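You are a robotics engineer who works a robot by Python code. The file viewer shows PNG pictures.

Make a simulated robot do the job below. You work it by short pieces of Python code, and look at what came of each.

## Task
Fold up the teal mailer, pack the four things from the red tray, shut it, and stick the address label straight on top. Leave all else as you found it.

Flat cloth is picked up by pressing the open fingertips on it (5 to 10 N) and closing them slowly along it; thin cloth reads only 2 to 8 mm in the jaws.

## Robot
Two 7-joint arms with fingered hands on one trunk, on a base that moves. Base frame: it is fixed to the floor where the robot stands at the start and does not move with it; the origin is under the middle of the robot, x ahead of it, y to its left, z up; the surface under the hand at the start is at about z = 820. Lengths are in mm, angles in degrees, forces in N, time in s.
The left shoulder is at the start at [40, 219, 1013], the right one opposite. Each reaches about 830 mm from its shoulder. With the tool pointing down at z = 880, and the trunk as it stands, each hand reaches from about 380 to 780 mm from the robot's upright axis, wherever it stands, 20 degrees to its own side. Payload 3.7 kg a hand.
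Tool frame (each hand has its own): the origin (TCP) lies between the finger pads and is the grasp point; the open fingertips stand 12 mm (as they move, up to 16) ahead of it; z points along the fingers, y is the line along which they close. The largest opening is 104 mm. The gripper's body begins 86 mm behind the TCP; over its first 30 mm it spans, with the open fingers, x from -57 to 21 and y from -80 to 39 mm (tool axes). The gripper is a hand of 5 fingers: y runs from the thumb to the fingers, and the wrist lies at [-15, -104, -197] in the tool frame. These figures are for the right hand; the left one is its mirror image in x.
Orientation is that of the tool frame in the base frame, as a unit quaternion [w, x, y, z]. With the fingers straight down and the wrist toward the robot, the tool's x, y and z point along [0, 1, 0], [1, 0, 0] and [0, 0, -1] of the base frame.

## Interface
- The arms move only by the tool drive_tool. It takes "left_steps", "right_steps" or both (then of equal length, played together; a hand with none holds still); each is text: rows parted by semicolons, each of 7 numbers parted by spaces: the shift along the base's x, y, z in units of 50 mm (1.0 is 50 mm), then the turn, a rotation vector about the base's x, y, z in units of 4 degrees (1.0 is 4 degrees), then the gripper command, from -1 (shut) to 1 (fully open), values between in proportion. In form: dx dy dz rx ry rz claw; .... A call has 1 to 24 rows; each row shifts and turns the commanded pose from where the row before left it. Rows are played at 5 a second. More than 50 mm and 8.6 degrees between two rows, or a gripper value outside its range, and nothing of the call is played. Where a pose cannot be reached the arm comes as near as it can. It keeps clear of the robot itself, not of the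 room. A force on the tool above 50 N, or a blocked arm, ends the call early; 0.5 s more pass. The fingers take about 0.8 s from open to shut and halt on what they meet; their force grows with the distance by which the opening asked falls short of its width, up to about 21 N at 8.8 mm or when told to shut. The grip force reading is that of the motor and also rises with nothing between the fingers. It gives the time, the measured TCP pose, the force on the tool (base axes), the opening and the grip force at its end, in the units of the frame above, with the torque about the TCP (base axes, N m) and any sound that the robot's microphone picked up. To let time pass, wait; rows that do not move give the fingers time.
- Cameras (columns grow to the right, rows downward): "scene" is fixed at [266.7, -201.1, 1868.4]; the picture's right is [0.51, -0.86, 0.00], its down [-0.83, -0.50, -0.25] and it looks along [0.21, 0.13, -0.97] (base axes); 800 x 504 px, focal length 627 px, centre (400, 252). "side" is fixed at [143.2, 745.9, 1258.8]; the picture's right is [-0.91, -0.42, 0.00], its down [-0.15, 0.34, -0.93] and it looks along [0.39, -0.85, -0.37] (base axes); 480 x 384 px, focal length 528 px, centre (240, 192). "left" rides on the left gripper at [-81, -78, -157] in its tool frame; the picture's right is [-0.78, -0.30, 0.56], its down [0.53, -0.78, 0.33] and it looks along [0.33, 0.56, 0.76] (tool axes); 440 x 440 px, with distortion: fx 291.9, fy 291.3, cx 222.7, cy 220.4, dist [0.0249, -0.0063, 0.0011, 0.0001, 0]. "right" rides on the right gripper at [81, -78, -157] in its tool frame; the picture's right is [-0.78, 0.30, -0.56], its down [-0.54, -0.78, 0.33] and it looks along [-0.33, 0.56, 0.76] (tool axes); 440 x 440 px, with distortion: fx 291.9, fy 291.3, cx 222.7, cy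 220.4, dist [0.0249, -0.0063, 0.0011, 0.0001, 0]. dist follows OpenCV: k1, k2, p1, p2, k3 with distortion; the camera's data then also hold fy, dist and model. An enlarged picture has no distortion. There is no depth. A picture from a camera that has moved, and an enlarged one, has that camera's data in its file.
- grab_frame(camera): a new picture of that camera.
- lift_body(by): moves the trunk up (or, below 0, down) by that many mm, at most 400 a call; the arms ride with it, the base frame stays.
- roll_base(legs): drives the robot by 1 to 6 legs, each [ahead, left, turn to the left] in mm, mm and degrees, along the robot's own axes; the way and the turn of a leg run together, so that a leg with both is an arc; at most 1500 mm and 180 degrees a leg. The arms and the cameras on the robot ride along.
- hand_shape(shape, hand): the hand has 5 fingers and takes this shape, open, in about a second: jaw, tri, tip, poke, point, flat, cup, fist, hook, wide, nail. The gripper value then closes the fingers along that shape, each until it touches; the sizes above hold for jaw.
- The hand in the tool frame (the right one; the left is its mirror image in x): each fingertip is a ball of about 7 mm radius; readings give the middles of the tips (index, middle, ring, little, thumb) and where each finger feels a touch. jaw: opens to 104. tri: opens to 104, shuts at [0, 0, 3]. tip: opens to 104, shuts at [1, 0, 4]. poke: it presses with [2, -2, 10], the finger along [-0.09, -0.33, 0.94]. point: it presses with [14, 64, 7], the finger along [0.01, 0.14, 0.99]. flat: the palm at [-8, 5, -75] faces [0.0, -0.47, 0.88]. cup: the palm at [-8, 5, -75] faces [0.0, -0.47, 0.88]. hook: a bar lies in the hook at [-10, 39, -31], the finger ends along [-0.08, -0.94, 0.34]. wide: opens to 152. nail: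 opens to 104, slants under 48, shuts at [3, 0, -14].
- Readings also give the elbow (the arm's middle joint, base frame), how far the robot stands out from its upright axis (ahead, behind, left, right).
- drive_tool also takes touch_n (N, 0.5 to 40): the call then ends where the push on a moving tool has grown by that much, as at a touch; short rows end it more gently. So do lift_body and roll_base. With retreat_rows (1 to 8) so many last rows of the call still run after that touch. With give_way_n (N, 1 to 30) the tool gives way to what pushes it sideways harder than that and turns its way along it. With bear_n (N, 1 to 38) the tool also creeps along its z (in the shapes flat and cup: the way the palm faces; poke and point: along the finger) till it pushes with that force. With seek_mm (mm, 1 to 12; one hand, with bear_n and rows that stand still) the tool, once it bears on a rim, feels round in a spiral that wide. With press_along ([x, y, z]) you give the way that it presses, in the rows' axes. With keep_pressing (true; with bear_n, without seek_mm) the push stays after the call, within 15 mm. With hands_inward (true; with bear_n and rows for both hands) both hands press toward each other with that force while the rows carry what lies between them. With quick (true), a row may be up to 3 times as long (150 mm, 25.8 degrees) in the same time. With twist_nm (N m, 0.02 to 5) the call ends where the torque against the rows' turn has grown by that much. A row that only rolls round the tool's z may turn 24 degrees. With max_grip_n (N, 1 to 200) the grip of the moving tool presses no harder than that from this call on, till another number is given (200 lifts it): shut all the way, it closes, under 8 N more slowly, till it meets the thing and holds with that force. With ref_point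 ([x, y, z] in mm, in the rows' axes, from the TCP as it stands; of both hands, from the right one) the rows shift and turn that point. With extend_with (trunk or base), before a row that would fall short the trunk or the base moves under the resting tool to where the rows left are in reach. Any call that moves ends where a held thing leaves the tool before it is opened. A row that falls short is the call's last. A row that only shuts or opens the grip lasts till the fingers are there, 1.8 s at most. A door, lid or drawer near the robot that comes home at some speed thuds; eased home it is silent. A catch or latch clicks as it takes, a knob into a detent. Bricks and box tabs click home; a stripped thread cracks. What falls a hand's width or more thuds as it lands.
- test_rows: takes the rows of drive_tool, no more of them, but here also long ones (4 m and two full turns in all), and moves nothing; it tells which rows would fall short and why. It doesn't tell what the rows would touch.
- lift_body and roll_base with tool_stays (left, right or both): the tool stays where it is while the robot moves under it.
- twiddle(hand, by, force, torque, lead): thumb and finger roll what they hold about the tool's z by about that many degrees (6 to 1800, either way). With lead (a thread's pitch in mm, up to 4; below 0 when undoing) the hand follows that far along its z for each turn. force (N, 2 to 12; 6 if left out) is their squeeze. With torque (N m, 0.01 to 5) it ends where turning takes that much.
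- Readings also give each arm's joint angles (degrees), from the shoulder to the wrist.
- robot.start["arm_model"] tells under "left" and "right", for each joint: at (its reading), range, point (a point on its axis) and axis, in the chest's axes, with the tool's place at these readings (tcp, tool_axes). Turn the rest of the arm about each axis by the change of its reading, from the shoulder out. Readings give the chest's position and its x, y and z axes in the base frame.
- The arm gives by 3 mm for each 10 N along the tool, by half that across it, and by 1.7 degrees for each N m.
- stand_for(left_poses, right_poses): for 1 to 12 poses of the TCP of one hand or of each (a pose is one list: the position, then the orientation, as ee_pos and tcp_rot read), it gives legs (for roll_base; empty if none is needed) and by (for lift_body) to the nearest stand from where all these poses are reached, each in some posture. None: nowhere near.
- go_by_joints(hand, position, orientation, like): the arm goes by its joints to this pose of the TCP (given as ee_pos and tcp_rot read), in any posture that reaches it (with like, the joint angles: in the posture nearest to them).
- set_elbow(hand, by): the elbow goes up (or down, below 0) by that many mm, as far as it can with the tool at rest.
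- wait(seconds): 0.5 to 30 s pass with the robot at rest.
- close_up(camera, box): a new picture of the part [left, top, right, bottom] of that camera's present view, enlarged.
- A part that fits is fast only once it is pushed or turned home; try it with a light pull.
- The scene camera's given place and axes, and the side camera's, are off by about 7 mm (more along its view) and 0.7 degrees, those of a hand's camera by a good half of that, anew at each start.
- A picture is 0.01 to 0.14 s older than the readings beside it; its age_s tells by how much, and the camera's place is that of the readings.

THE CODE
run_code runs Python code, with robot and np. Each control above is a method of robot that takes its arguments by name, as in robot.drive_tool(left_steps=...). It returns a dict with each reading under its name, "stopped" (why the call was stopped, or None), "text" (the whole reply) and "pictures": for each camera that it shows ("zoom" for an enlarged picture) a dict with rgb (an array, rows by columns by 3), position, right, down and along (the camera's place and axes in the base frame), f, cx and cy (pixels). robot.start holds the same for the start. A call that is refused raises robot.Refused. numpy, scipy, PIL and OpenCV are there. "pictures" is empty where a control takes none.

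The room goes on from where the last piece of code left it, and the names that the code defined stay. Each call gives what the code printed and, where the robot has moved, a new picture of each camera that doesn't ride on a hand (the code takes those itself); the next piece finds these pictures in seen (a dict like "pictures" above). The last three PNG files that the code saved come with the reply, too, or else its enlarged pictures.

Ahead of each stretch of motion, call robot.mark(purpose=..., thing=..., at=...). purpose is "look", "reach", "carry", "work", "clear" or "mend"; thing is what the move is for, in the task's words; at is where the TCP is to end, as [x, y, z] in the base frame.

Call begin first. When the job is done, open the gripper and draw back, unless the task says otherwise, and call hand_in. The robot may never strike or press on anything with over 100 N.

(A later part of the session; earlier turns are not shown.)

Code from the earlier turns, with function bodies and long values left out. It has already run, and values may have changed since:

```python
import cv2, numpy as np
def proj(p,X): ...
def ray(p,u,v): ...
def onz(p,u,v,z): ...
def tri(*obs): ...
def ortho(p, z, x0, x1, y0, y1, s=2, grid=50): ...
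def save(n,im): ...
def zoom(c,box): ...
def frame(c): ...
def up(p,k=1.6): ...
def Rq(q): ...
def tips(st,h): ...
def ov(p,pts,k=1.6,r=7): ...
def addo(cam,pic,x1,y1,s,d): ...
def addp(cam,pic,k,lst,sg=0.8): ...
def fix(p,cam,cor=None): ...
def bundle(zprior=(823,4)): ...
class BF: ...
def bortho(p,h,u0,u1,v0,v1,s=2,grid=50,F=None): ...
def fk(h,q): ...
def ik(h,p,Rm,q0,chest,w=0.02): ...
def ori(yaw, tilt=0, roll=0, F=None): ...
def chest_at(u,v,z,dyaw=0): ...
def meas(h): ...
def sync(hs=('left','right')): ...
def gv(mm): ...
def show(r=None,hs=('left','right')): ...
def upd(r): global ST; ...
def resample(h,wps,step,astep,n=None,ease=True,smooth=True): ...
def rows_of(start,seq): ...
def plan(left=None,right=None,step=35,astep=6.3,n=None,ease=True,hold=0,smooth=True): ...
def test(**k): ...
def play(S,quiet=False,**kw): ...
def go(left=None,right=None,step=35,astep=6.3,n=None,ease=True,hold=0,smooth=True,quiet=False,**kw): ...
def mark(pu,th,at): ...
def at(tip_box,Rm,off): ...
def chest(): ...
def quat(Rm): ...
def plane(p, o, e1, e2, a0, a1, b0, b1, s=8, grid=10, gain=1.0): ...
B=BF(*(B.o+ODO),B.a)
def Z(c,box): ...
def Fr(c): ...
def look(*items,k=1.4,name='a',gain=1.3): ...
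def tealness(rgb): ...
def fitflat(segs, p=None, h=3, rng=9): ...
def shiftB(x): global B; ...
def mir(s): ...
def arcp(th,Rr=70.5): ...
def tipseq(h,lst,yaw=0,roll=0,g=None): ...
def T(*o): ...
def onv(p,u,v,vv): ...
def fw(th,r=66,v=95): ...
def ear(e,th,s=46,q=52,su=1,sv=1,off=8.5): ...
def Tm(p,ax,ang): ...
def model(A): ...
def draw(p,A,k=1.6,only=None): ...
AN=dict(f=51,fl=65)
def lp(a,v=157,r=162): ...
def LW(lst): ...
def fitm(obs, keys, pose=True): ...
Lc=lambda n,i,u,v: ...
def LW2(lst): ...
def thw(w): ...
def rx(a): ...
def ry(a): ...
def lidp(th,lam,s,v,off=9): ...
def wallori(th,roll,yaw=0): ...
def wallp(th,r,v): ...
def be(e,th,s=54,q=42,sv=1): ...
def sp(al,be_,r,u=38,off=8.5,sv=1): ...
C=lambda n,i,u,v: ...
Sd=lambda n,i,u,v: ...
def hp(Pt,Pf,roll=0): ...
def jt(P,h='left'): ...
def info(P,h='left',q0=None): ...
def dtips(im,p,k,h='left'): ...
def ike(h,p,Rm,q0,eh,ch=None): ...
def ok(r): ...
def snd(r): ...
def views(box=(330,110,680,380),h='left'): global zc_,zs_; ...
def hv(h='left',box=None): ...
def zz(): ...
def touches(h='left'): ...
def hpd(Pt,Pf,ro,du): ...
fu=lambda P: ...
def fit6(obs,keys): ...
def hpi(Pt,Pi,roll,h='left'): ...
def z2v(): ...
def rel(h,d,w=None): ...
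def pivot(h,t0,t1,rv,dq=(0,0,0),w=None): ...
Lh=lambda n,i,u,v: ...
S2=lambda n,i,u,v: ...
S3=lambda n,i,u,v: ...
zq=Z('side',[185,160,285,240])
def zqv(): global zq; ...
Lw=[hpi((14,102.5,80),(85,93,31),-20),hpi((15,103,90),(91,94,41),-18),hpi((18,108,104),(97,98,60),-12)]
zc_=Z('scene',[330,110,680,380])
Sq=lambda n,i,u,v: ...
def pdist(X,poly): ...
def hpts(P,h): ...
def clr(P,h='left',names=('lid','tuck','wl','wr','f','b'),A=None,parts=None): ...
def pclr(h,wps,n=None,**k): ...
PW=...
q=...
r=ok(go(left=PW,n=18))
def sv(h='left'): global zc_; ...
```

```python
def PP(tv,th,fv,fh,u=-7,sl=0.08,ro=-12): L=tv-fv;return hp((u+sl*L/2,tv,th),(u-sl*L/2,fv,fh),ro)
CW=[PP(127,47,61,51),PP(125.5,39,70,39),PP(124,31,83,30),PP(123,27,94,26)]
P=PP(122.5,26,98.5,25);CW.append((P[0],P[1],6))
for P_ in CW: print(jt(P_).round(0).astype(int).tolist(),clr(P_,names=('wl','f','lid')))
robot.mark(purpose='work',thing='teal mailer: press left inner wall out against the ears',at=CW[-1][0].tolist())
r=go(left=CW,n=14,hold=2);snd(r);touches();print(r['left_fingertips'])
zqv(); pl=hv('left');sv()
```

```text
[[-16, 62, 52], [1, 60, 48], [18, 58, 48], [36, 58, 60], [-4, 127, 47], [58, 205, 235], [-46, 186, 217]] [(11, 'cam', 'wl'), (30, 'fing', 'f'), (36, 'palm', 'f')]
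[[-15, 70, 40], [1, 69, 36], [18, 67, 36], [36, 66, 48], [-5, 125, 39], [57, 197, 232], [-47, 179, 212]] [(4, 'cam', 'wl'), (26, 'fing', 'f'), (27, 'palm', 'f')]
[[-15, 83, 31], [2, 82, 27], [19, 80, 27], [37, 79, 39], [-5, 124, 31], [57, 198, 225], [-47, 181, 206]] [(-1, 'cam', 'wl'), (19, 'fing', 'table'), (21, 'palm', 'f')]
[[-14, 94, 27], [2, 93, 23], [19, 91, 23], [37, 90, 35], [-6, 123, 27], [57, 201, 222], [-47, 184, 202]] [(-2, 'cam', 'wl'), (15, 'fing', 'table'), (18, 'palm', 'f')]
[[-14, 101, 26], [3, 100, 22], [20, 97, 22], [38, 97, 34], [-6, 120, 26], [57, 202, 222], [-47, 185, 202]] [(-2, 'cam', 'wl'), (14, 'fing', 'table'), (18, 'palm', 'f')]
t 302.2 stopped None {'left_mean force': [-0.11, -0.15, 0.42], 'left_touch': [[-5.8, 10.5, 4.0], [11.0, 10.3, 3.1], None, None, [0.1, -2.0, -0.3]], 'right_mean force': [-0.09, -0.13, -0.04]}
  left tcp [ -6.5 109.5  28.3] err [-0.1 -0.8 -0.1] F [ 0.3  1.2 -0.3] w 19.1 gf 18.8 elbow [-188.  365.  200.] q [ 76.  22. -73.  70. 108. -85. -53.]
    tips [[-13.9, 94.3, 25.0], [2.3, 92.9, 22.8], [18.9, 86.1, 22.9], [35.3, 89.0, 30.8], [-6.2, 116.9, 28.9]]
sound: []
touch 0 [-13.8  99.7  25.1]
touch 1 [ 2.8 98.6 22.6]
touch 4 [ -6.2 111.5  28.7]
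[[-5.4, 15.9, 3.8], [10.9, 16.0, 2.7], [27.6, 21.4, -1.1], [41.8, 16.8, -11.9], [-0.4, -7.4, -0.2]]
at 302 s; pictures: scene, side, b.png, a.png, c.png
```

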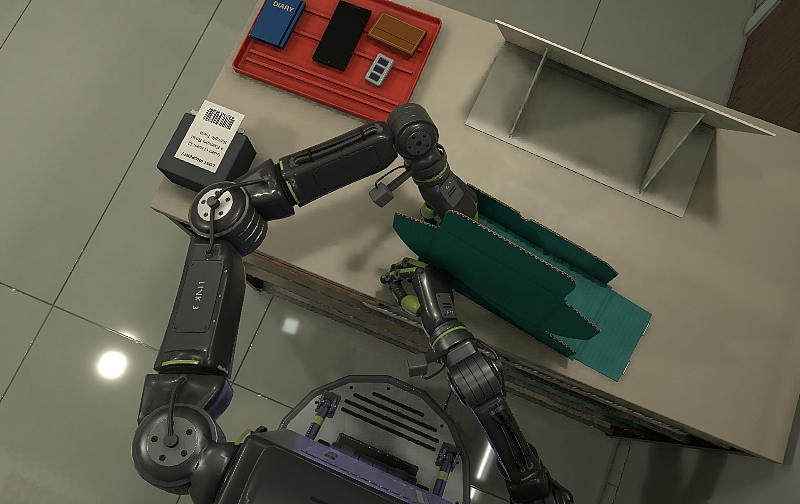

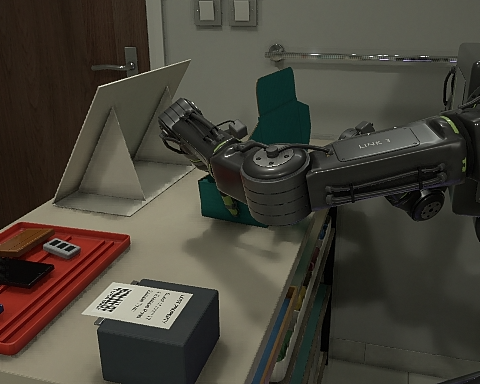

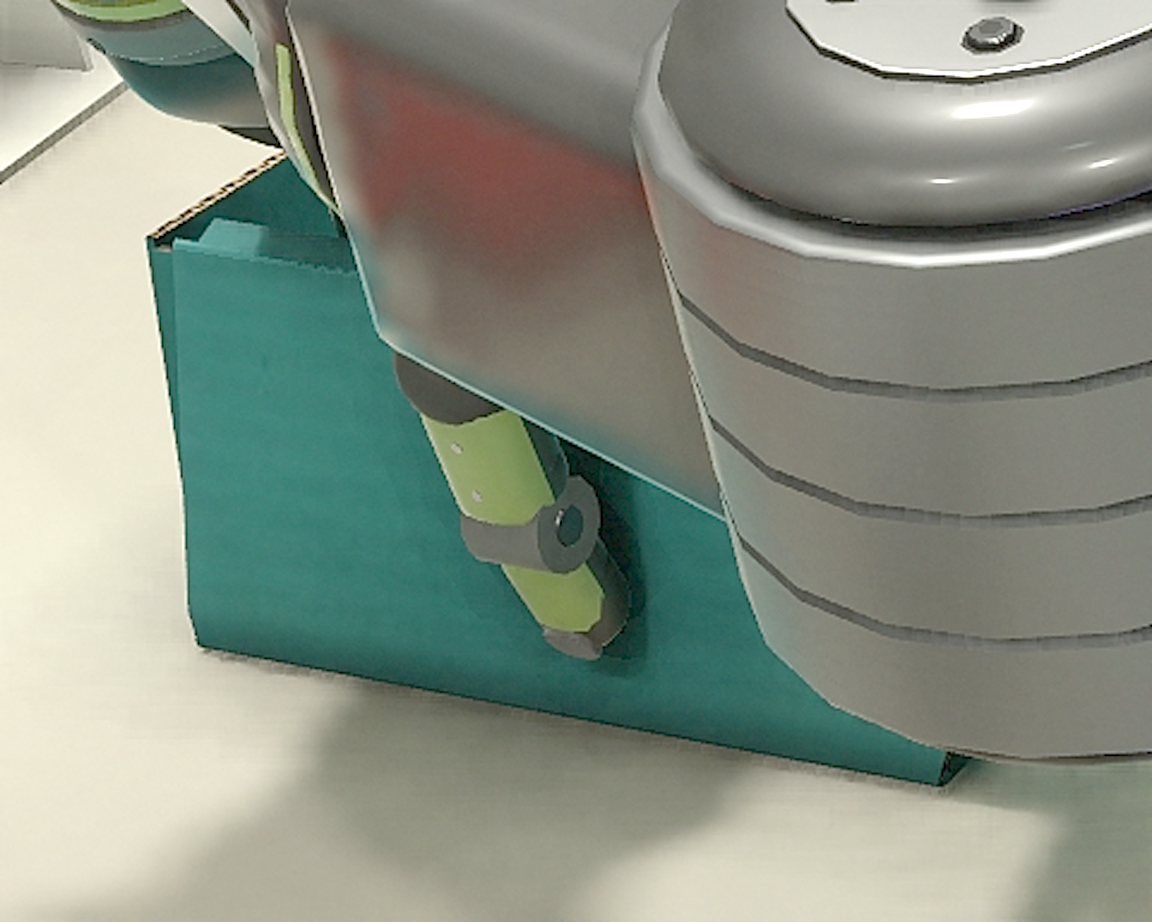

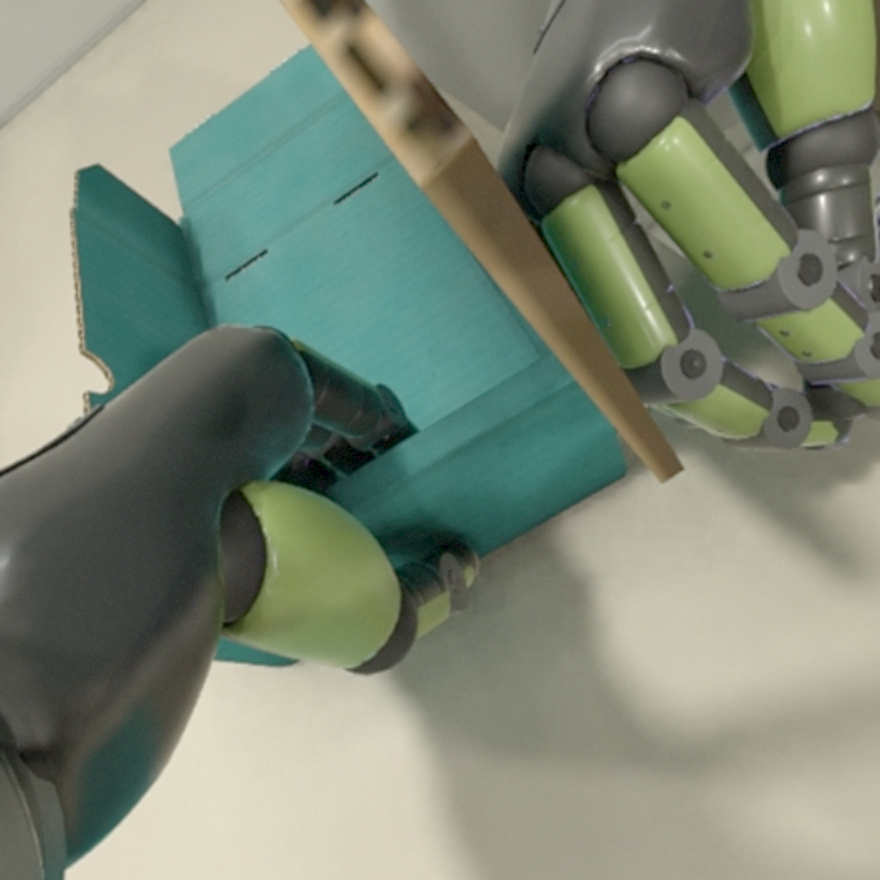

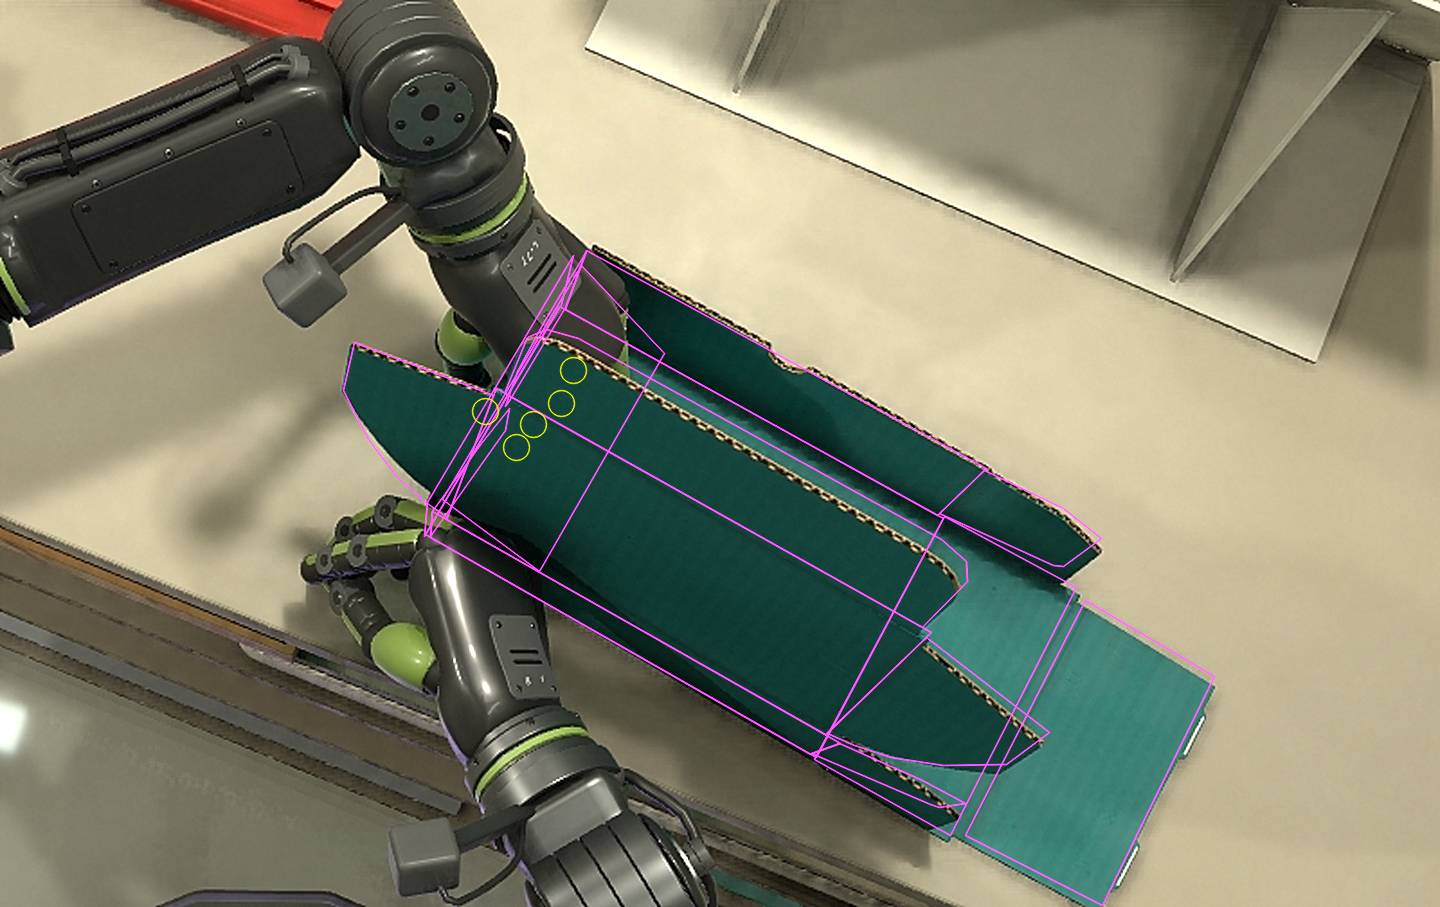

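```python
robot.mark(purpose='work',thing='teal mailer: press left tabs into their slots',at=rel('left',(0,0,-16))[0].tolist())
r=go(left=[rel('left',(0,0,-16),0)],right=[rel('right',(5,0,0),0)],n=7,hold=2);snd(r);touches();print(r['left_fingertips'],r['text'][-300:])
zqv(); pl=hv('left');sv()
```

```text
t 304.2 stopped None {'left_mean force': [-0.37, 1.66, 23.69], 'left_touch': [[-7.7, 8.7, 4.7], [9.6, 8.0, 2.8], [26.6, 7.4, -0.4], None, [-0.7, -2.6, -0.1]], 'right_mean force': [-1.67, -0.05, 0.07], 'right_touch': [None, None, [-33.5, 38.1, -35.4], [-52.4, 25.7, -81.5], None]}
  left tcp [ -5.5 106.9  23.5] err [ 0.9 -3.4 11.1] F [ 0.9  2.  23. ] w 13.8 gf 20.8 elbow [-186.  361.  195.] q [ 76.  22. -73.  69. 108. -85. -54.]
    tips [[-14.9, 94.1, 20.4], [3.6, 93.3, 18.1], [19.8, 91.7, 19.0], [38.2, 90.7, 26.7], [-5.8, 114.2, 22.2]]
  right tcp [-119.9  141.1   54.7] err [-1.1  2.   1.3] F [-1.6  0.5  0.3] w 0.2 gf 20.8 elbow [-309. -266.  -32.] q [ 14.  14. -41. 130.  20. -58.  52.]
    tips [[-121.9, 145.4, 55.3], [-108.8, 140.7, 45.3], [-104.3, 126.8, 36.2], [-95.3, 110.7, 34.3], [-115.0, 139.4, 51.5]]
sound: []
touch 0 [-14.7  99.   20.1]
touch 1 [ 2.7 98.3 18.6]
touch 2 [20.  97.5 18.5]
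touch 4 [ -6.  109.5  23.8]
[[-7.6, 13.6, 4.2], [11.0, 13.0, 2.9], [26.8, 13.2, -1.2], [43.3, 12.4, -12.3], [-0.6, -7.2, 1.7]] t the tool's z of: [40.0, -40.0]
trunk travel left (down, up): [-318.0, 153.0]
robot x, y, heading: [75.0, -231.4, 7.4]
stands out: [614.0, 390.0, 397.0, 356.0]
chest position: [75.3, -229.3, 1082.6]
chest axes: [[0.9915, 0.13, 0.001], [-0.13, 0.9915, -0.0004], [-0.001, 0.0003, 1.0]]
stops so far: 1
at 304 s; pictures: scene, side, b.png, a.png, c.png
```

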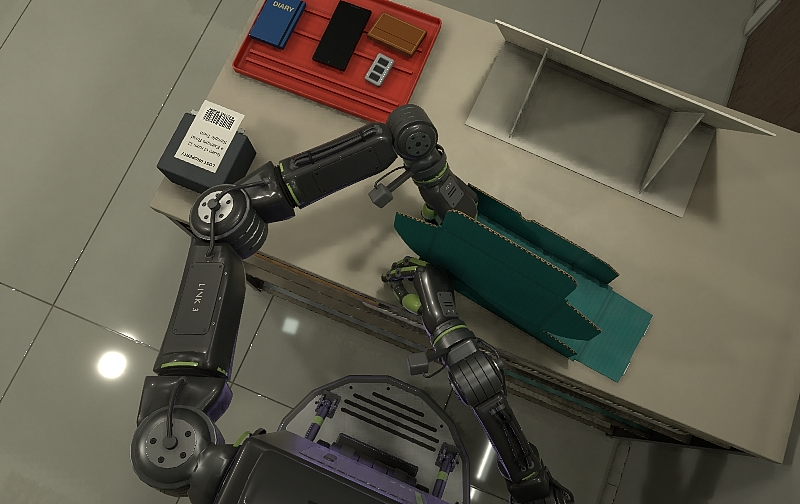

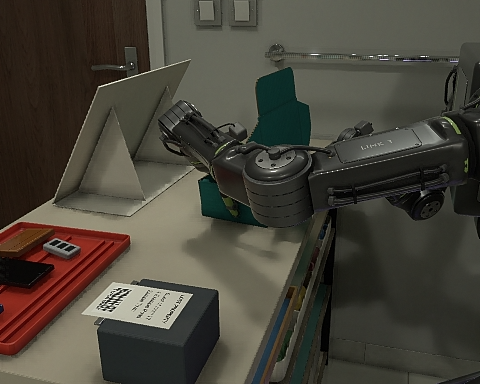

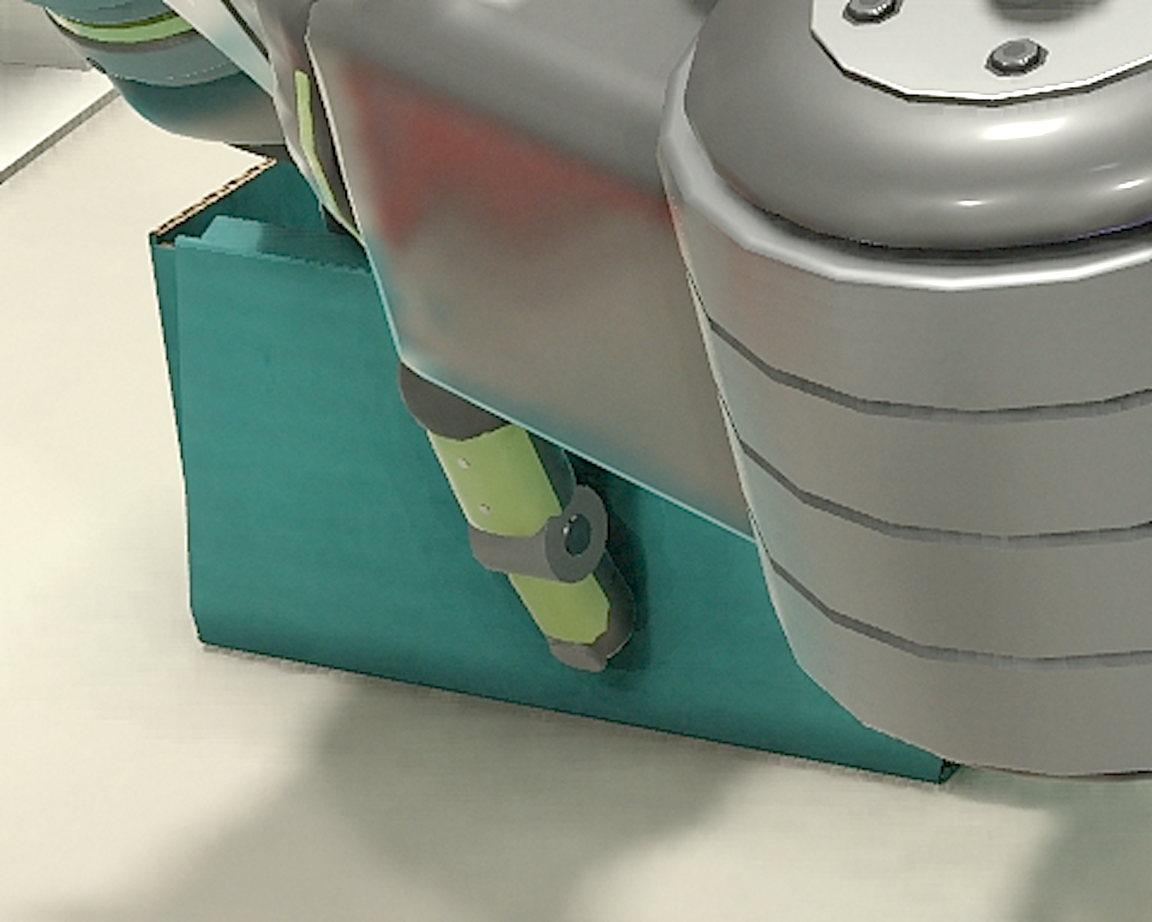

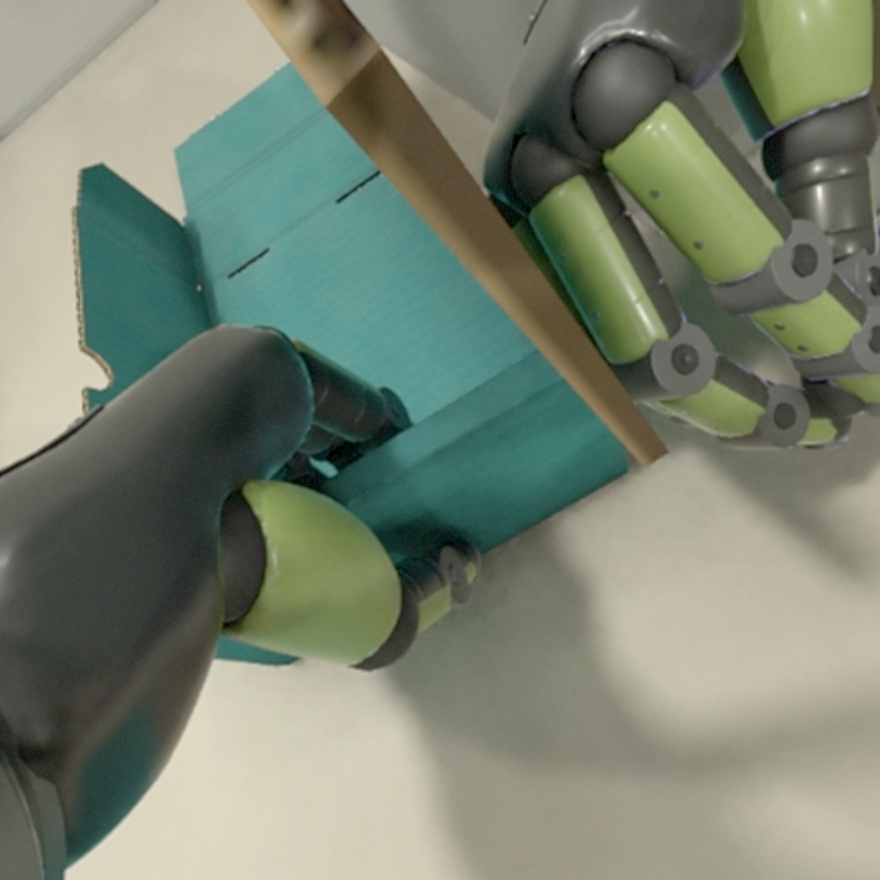

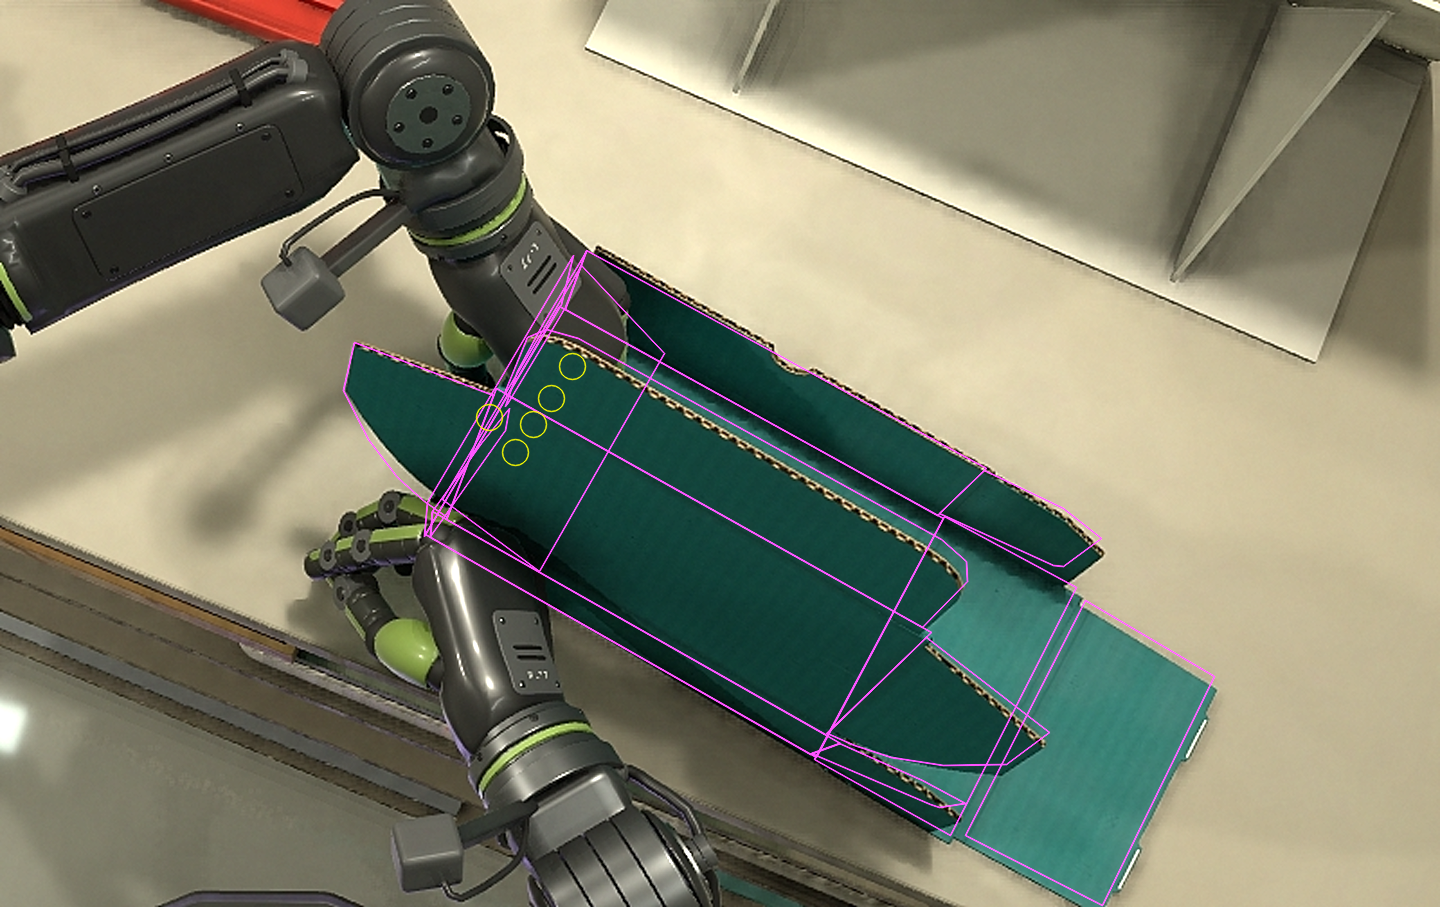

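```python
r=go(right=[rel('right',(8,0,0),0)],n=5,hold=2);show();snd(r);touches('right')
zqv(); pl=hv('left');sv()
```

```text
t 305.7 stopped None {'left_mean force': [7.19, 0.61, 20.89], 'left_touch': [[-6.8, 8.9, 4.0], [9.5, 7.5, 3.4], [27.1, 6.6, -1.3], None, [-0.7, -1.4, 0.2]], 'right_mean force': [-11.38, -1.15, -0.34], 'right_touch': [None, None, [-32.6, 36.1, -40.3], [-52.4, 25.6, -79.2], None]}
  right tcp [-116.1  138.7   55.2] err [-5.3 -0.4  1.8] F [-11.6  -1.2   0.5] w 0.2 gf 20.7 elbow [-311. -264.  -32.] q [ 14.  14. -41. 130.  20. -57.  53.]
    tips [[-118.0, 143.1, 55.8], [-105.0, 138.2, 45.8], [-102.7, 122.8, 37.6], [-91.9, 108.1, 34.7], [-111.3, 137.0, 52.0]]
t 305.7 stopped None {'left_mean force': [7.19, 0.61, 20.89], 'left_touch': [[-6.8, 8.9, 4.0], [9.5, 7.5, 3.4], [27.1, 6.6, -1.3], None, [-0.7, -1.4, 0.2]], 'right_mean force': [-11.38, -1.15, -0.34], 'right_touch': [None, None, [-32.6, 36.1, -40.3], [-52.4, 25.6, -79.2], None]}
  left tcp [ -3.9 107.5  24.5] err [ 2.5 -2.8 12.1] F [ 7.  -0.2 22.7] w 13.7 gf 21.4 elbow [-186.  361.  195.] q [ 76.  22. -73.  69. 108. -84. -54.]
    tips [[-12.2, 96.0, 22.2], [5.3, 93.9, 19.2], [21.0, 93.8, 20.4], [39.8, 91.5, 27.9], [-4.3, 114.8, 23.2]]
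  right tcp [-116.1  138.7   55.2] err [-5.3 -0.4  1.8] F [-11.6  -1.2   0.5] w 0.2 gf 20.7 elbow [-311. -264.  -32.] q [ 14.  14. -41. 130.  20. -57.  53.]
    tips [[-118.0, 143.1, 55.8], [-105.0, 138.2, 45.8], [-102.7, 122.8, 37.6], [-91.9, 108.1, 34.7], [-111.3, 137.0, 52.0]]
sound: []
touch 2 [-67.8 100.5  69.2]
touch 3 [-66.9  56.2  76.4]
at 306 s; pictures: scene, side, b.png, a.png, c.png
```

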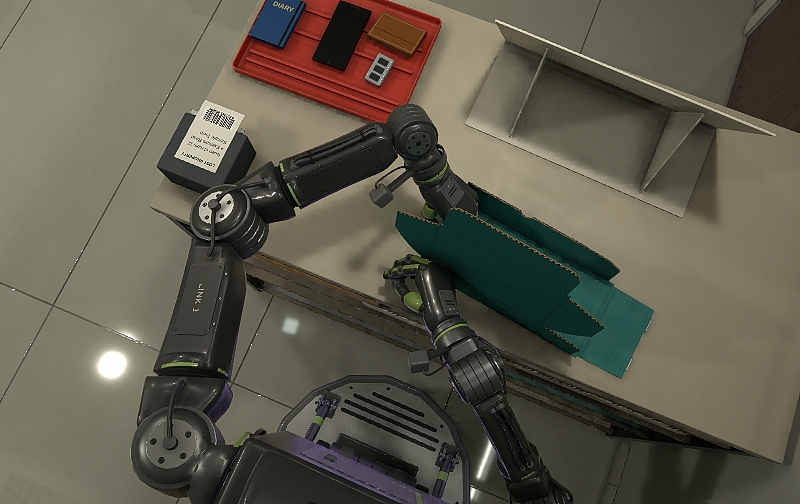

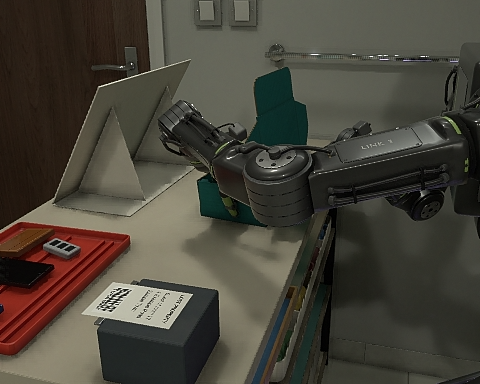

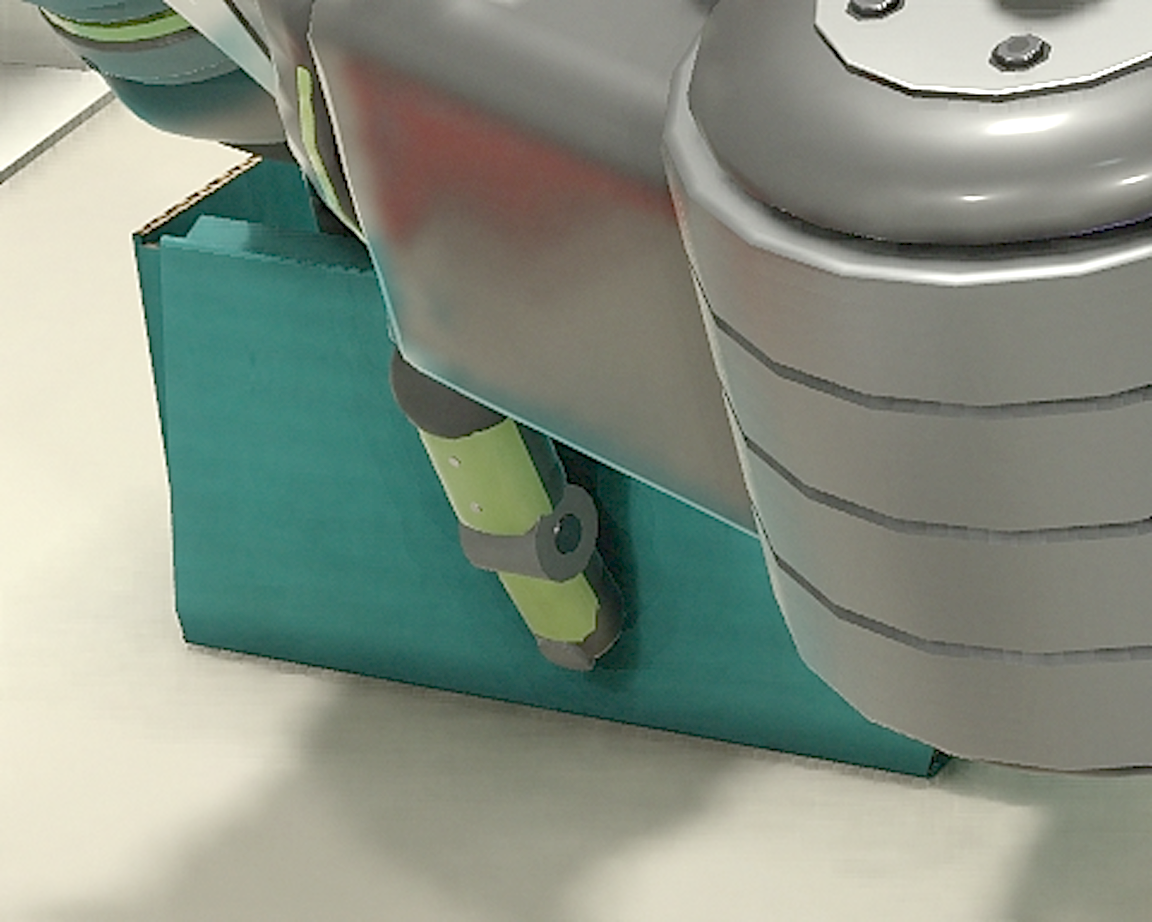

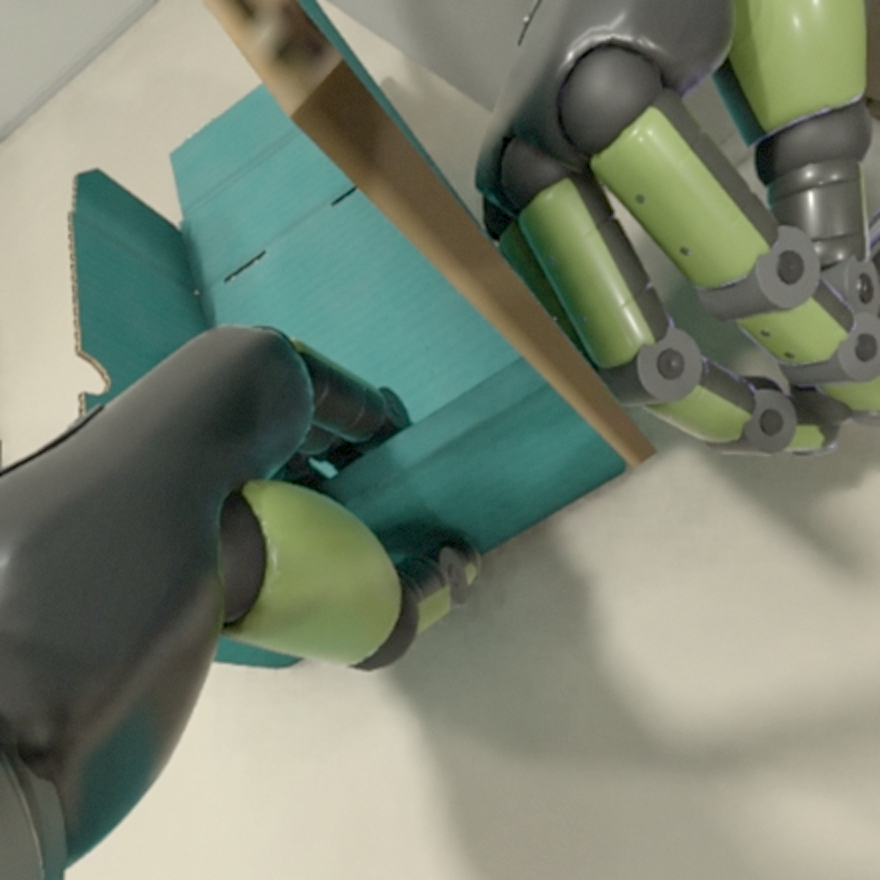

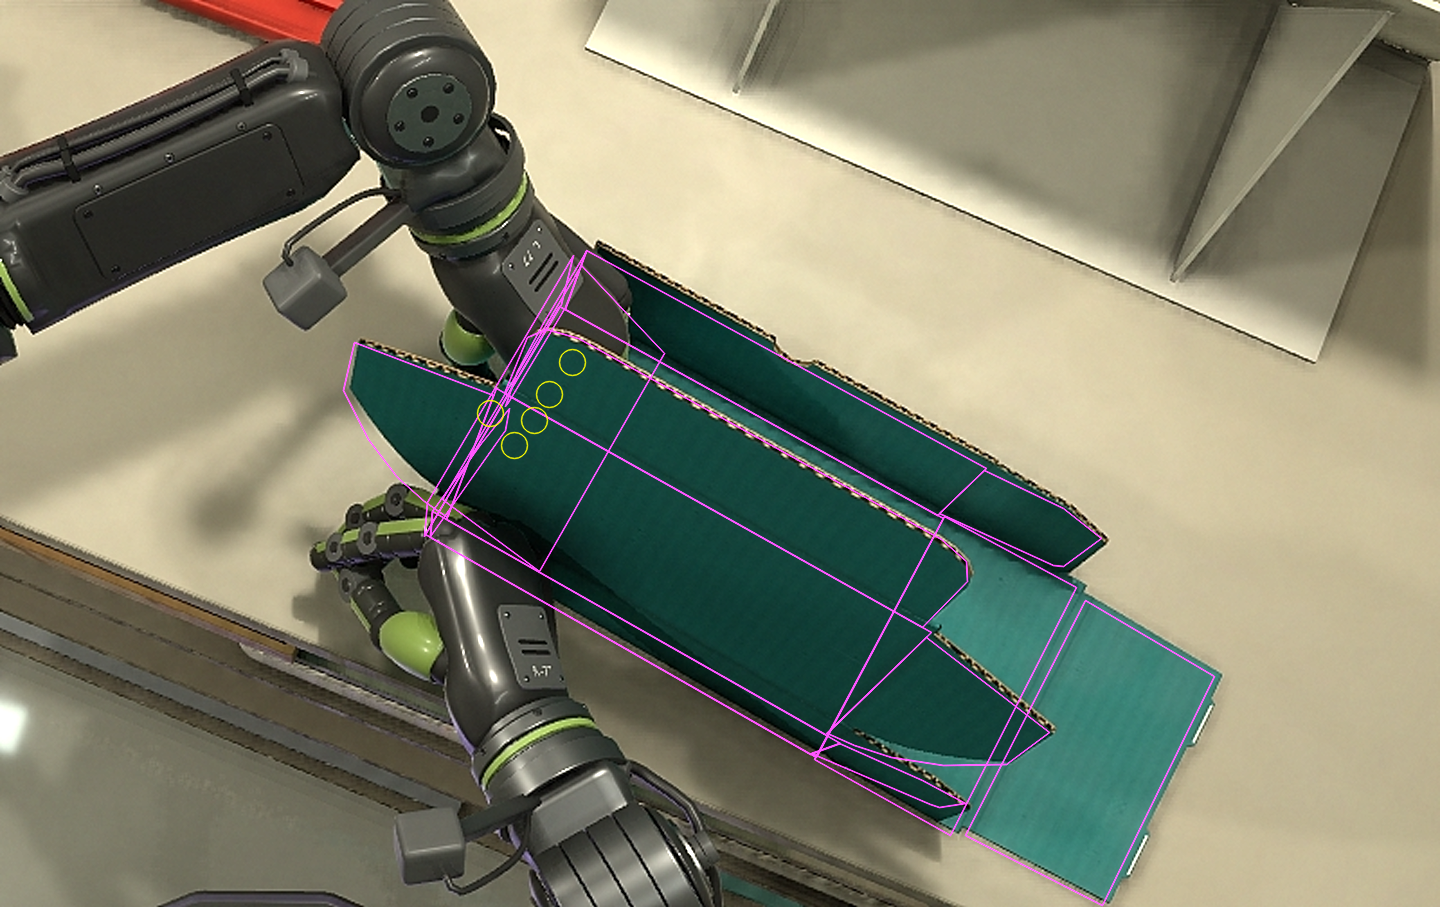

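```python
zc2=Z('scene',[500,250,680,370]);save('c',np.clip(255*(up(zc2,1.8)/255.)**.55*1.3,0,255))
save('b',np.clip(draw(zc2,AN,1.8)*1.6,0,255))
```

```text
at 306 s; pictures: c.png, b.png
```

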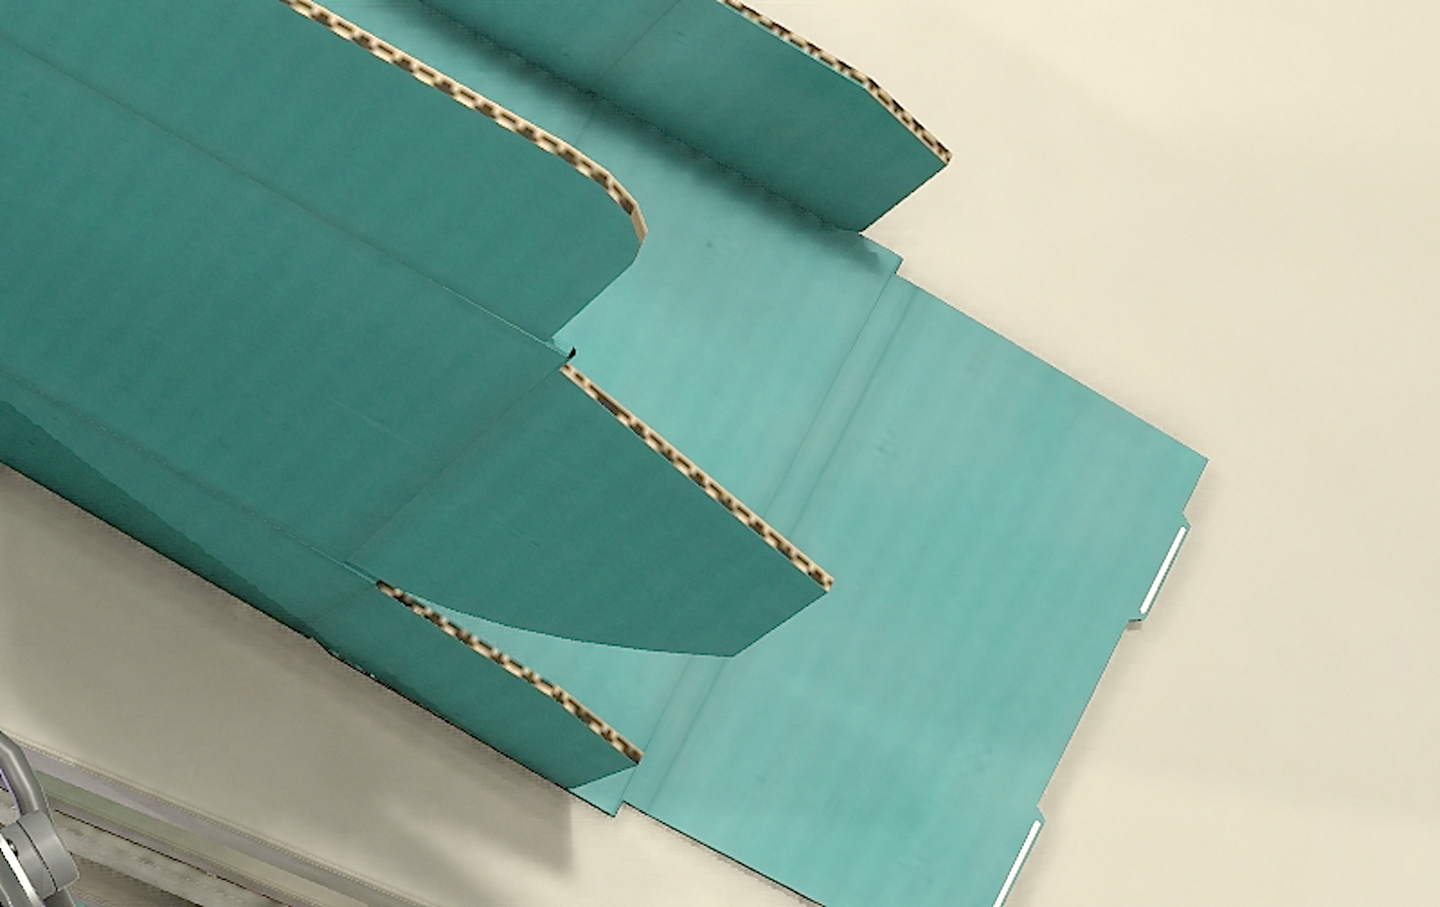

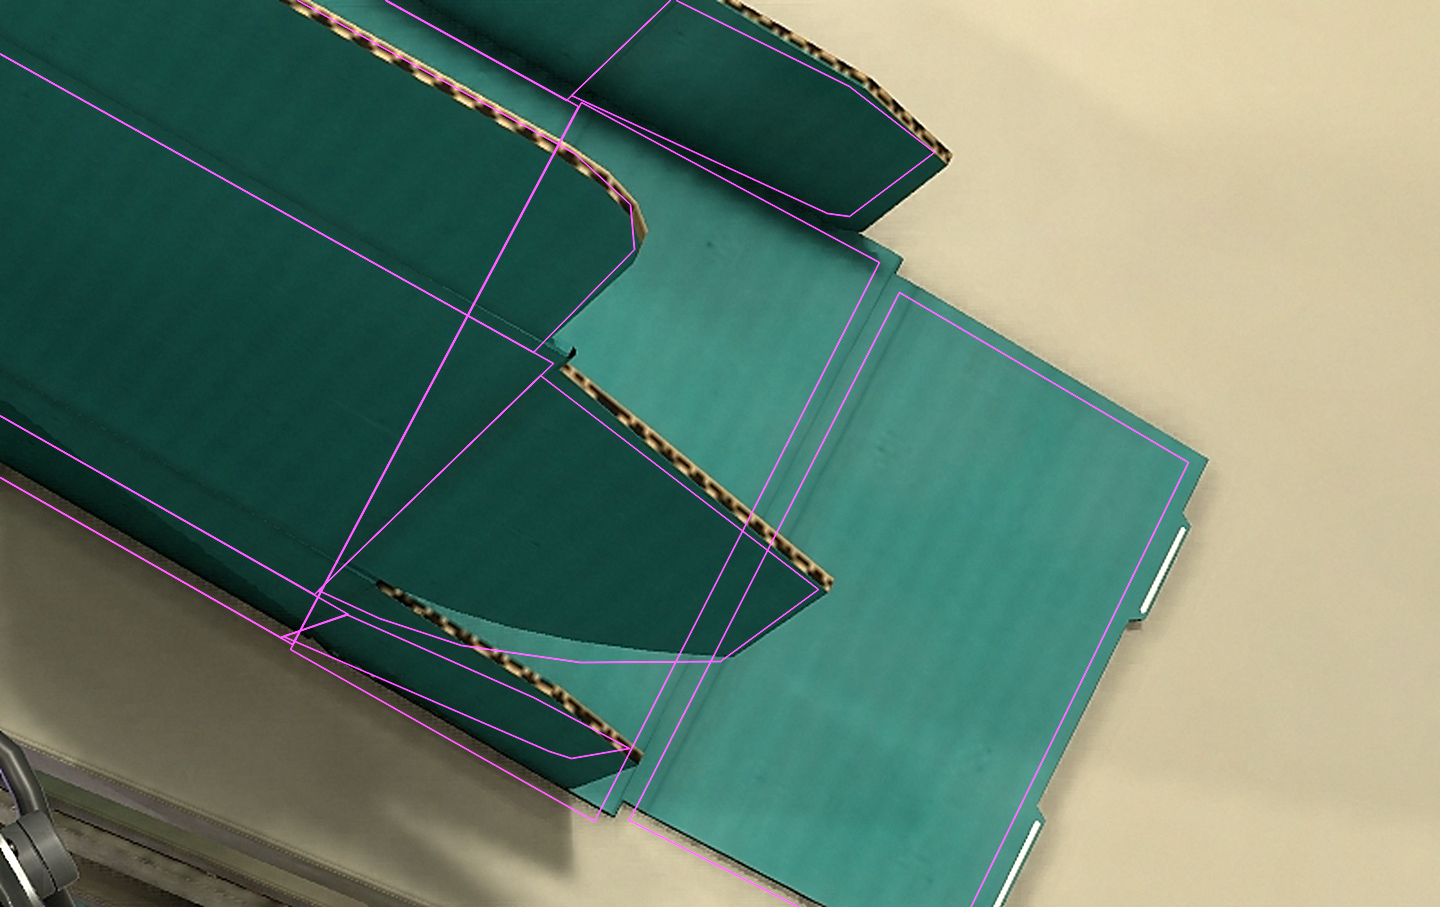

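```python
C2=lambda n,i,u,v:(zc2,1.8,n,i,u,v)
AN.update(sl=70,il=108,ol=90)
fitm([Sq('ol',0,185,636),Sq('ol',1,163,238),Sq('f',1,136,234),C2('or',1,902,259),C2('or',2,614,815),C2('ir',1,1208,460),C2('b',2,378,578),C2('br',3,640,758),C2('fr',3,949,156),C2('lid',3,345,563),C2('lid',2,572,354),C('f',1,598,243),C('wl',5,358,340),C2('wr',5,831,583)],['f','b','or','lid','wl','wr','br','fr'])
show();print(B.o,B.a)
```

```text
shift [ 3.5 -2.7 -0.3] {'f': 83.2, 'b': 92.0, 'or': 3.3, 'lid': 7.4, 'wl': -2.8, 'wr': -0.3, 'br': -0.3, 'fr': -2.3} res [-0.9, 0.0, 0.2, 0.5, -0.2, -0.1, -0.8, -0.0, -1.0, 0.2, 0.4, -0.2, -0.0, 0.5, -0.3, -0.1, 0.1, 0.0, -0.2, -0.6, 0.3, 0.2, -0.2, 0.1, 0.8, 0.4, 1.1, 0.4]
t 305.7 stopped None {'left_mean force': [7.19, 0.61, 20.89], 'left_touch': [[-6.8, 8.9, 4.0], [9.5, 7.5, 3.4], [27.1, 6.6, -1.3], None, [-0.7, -1.4, 0.2]], 'right_mean force': [-11.38, -1.15, -0.34], 'right_touch': [None, None, [-32.6, 36.1, -40.3], [-52.4, 25.6, -79.2], None]}
  left tcp [ -8.  110.1  24.5] err [ 2.5 -2.8 12.1] F [ 7.  -0.2 22.7] w 13.7 gf 21.4 elbow [-191.  362.  195.] q [ 76.  22. -73.  69. 108. -84. -54.]
    tips [[-16.3, 98.5, 22.2], [1.3, 96.5, 19.2], [16.9, 96.6, 20.4], [35.8, 94.4, 27.9], [-8.4, 117.4, 23.2]]
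  right tcp [-120.4  140.6   55.2] err [-5.3 -0.5  1.8] F [-11.6  -1.3   0.5] w 0.2 gf 20.7 elbow [-313. -263.  -32.] q [ 14.  14. -41. 130.  20. -57.  53.]
    tips [[-122.4, 145.0, 55.8], [-109.3, 140.2, 45.8], [-106.9, 124.8, 37.6], [-96.1, 110.1, 34.7], [-115.6, 138.9, 52.0]]
[ 556.2 -233.1  818.3] -0.2997959733475427
at 306 s; pictures: none, as the robot has not moved
```

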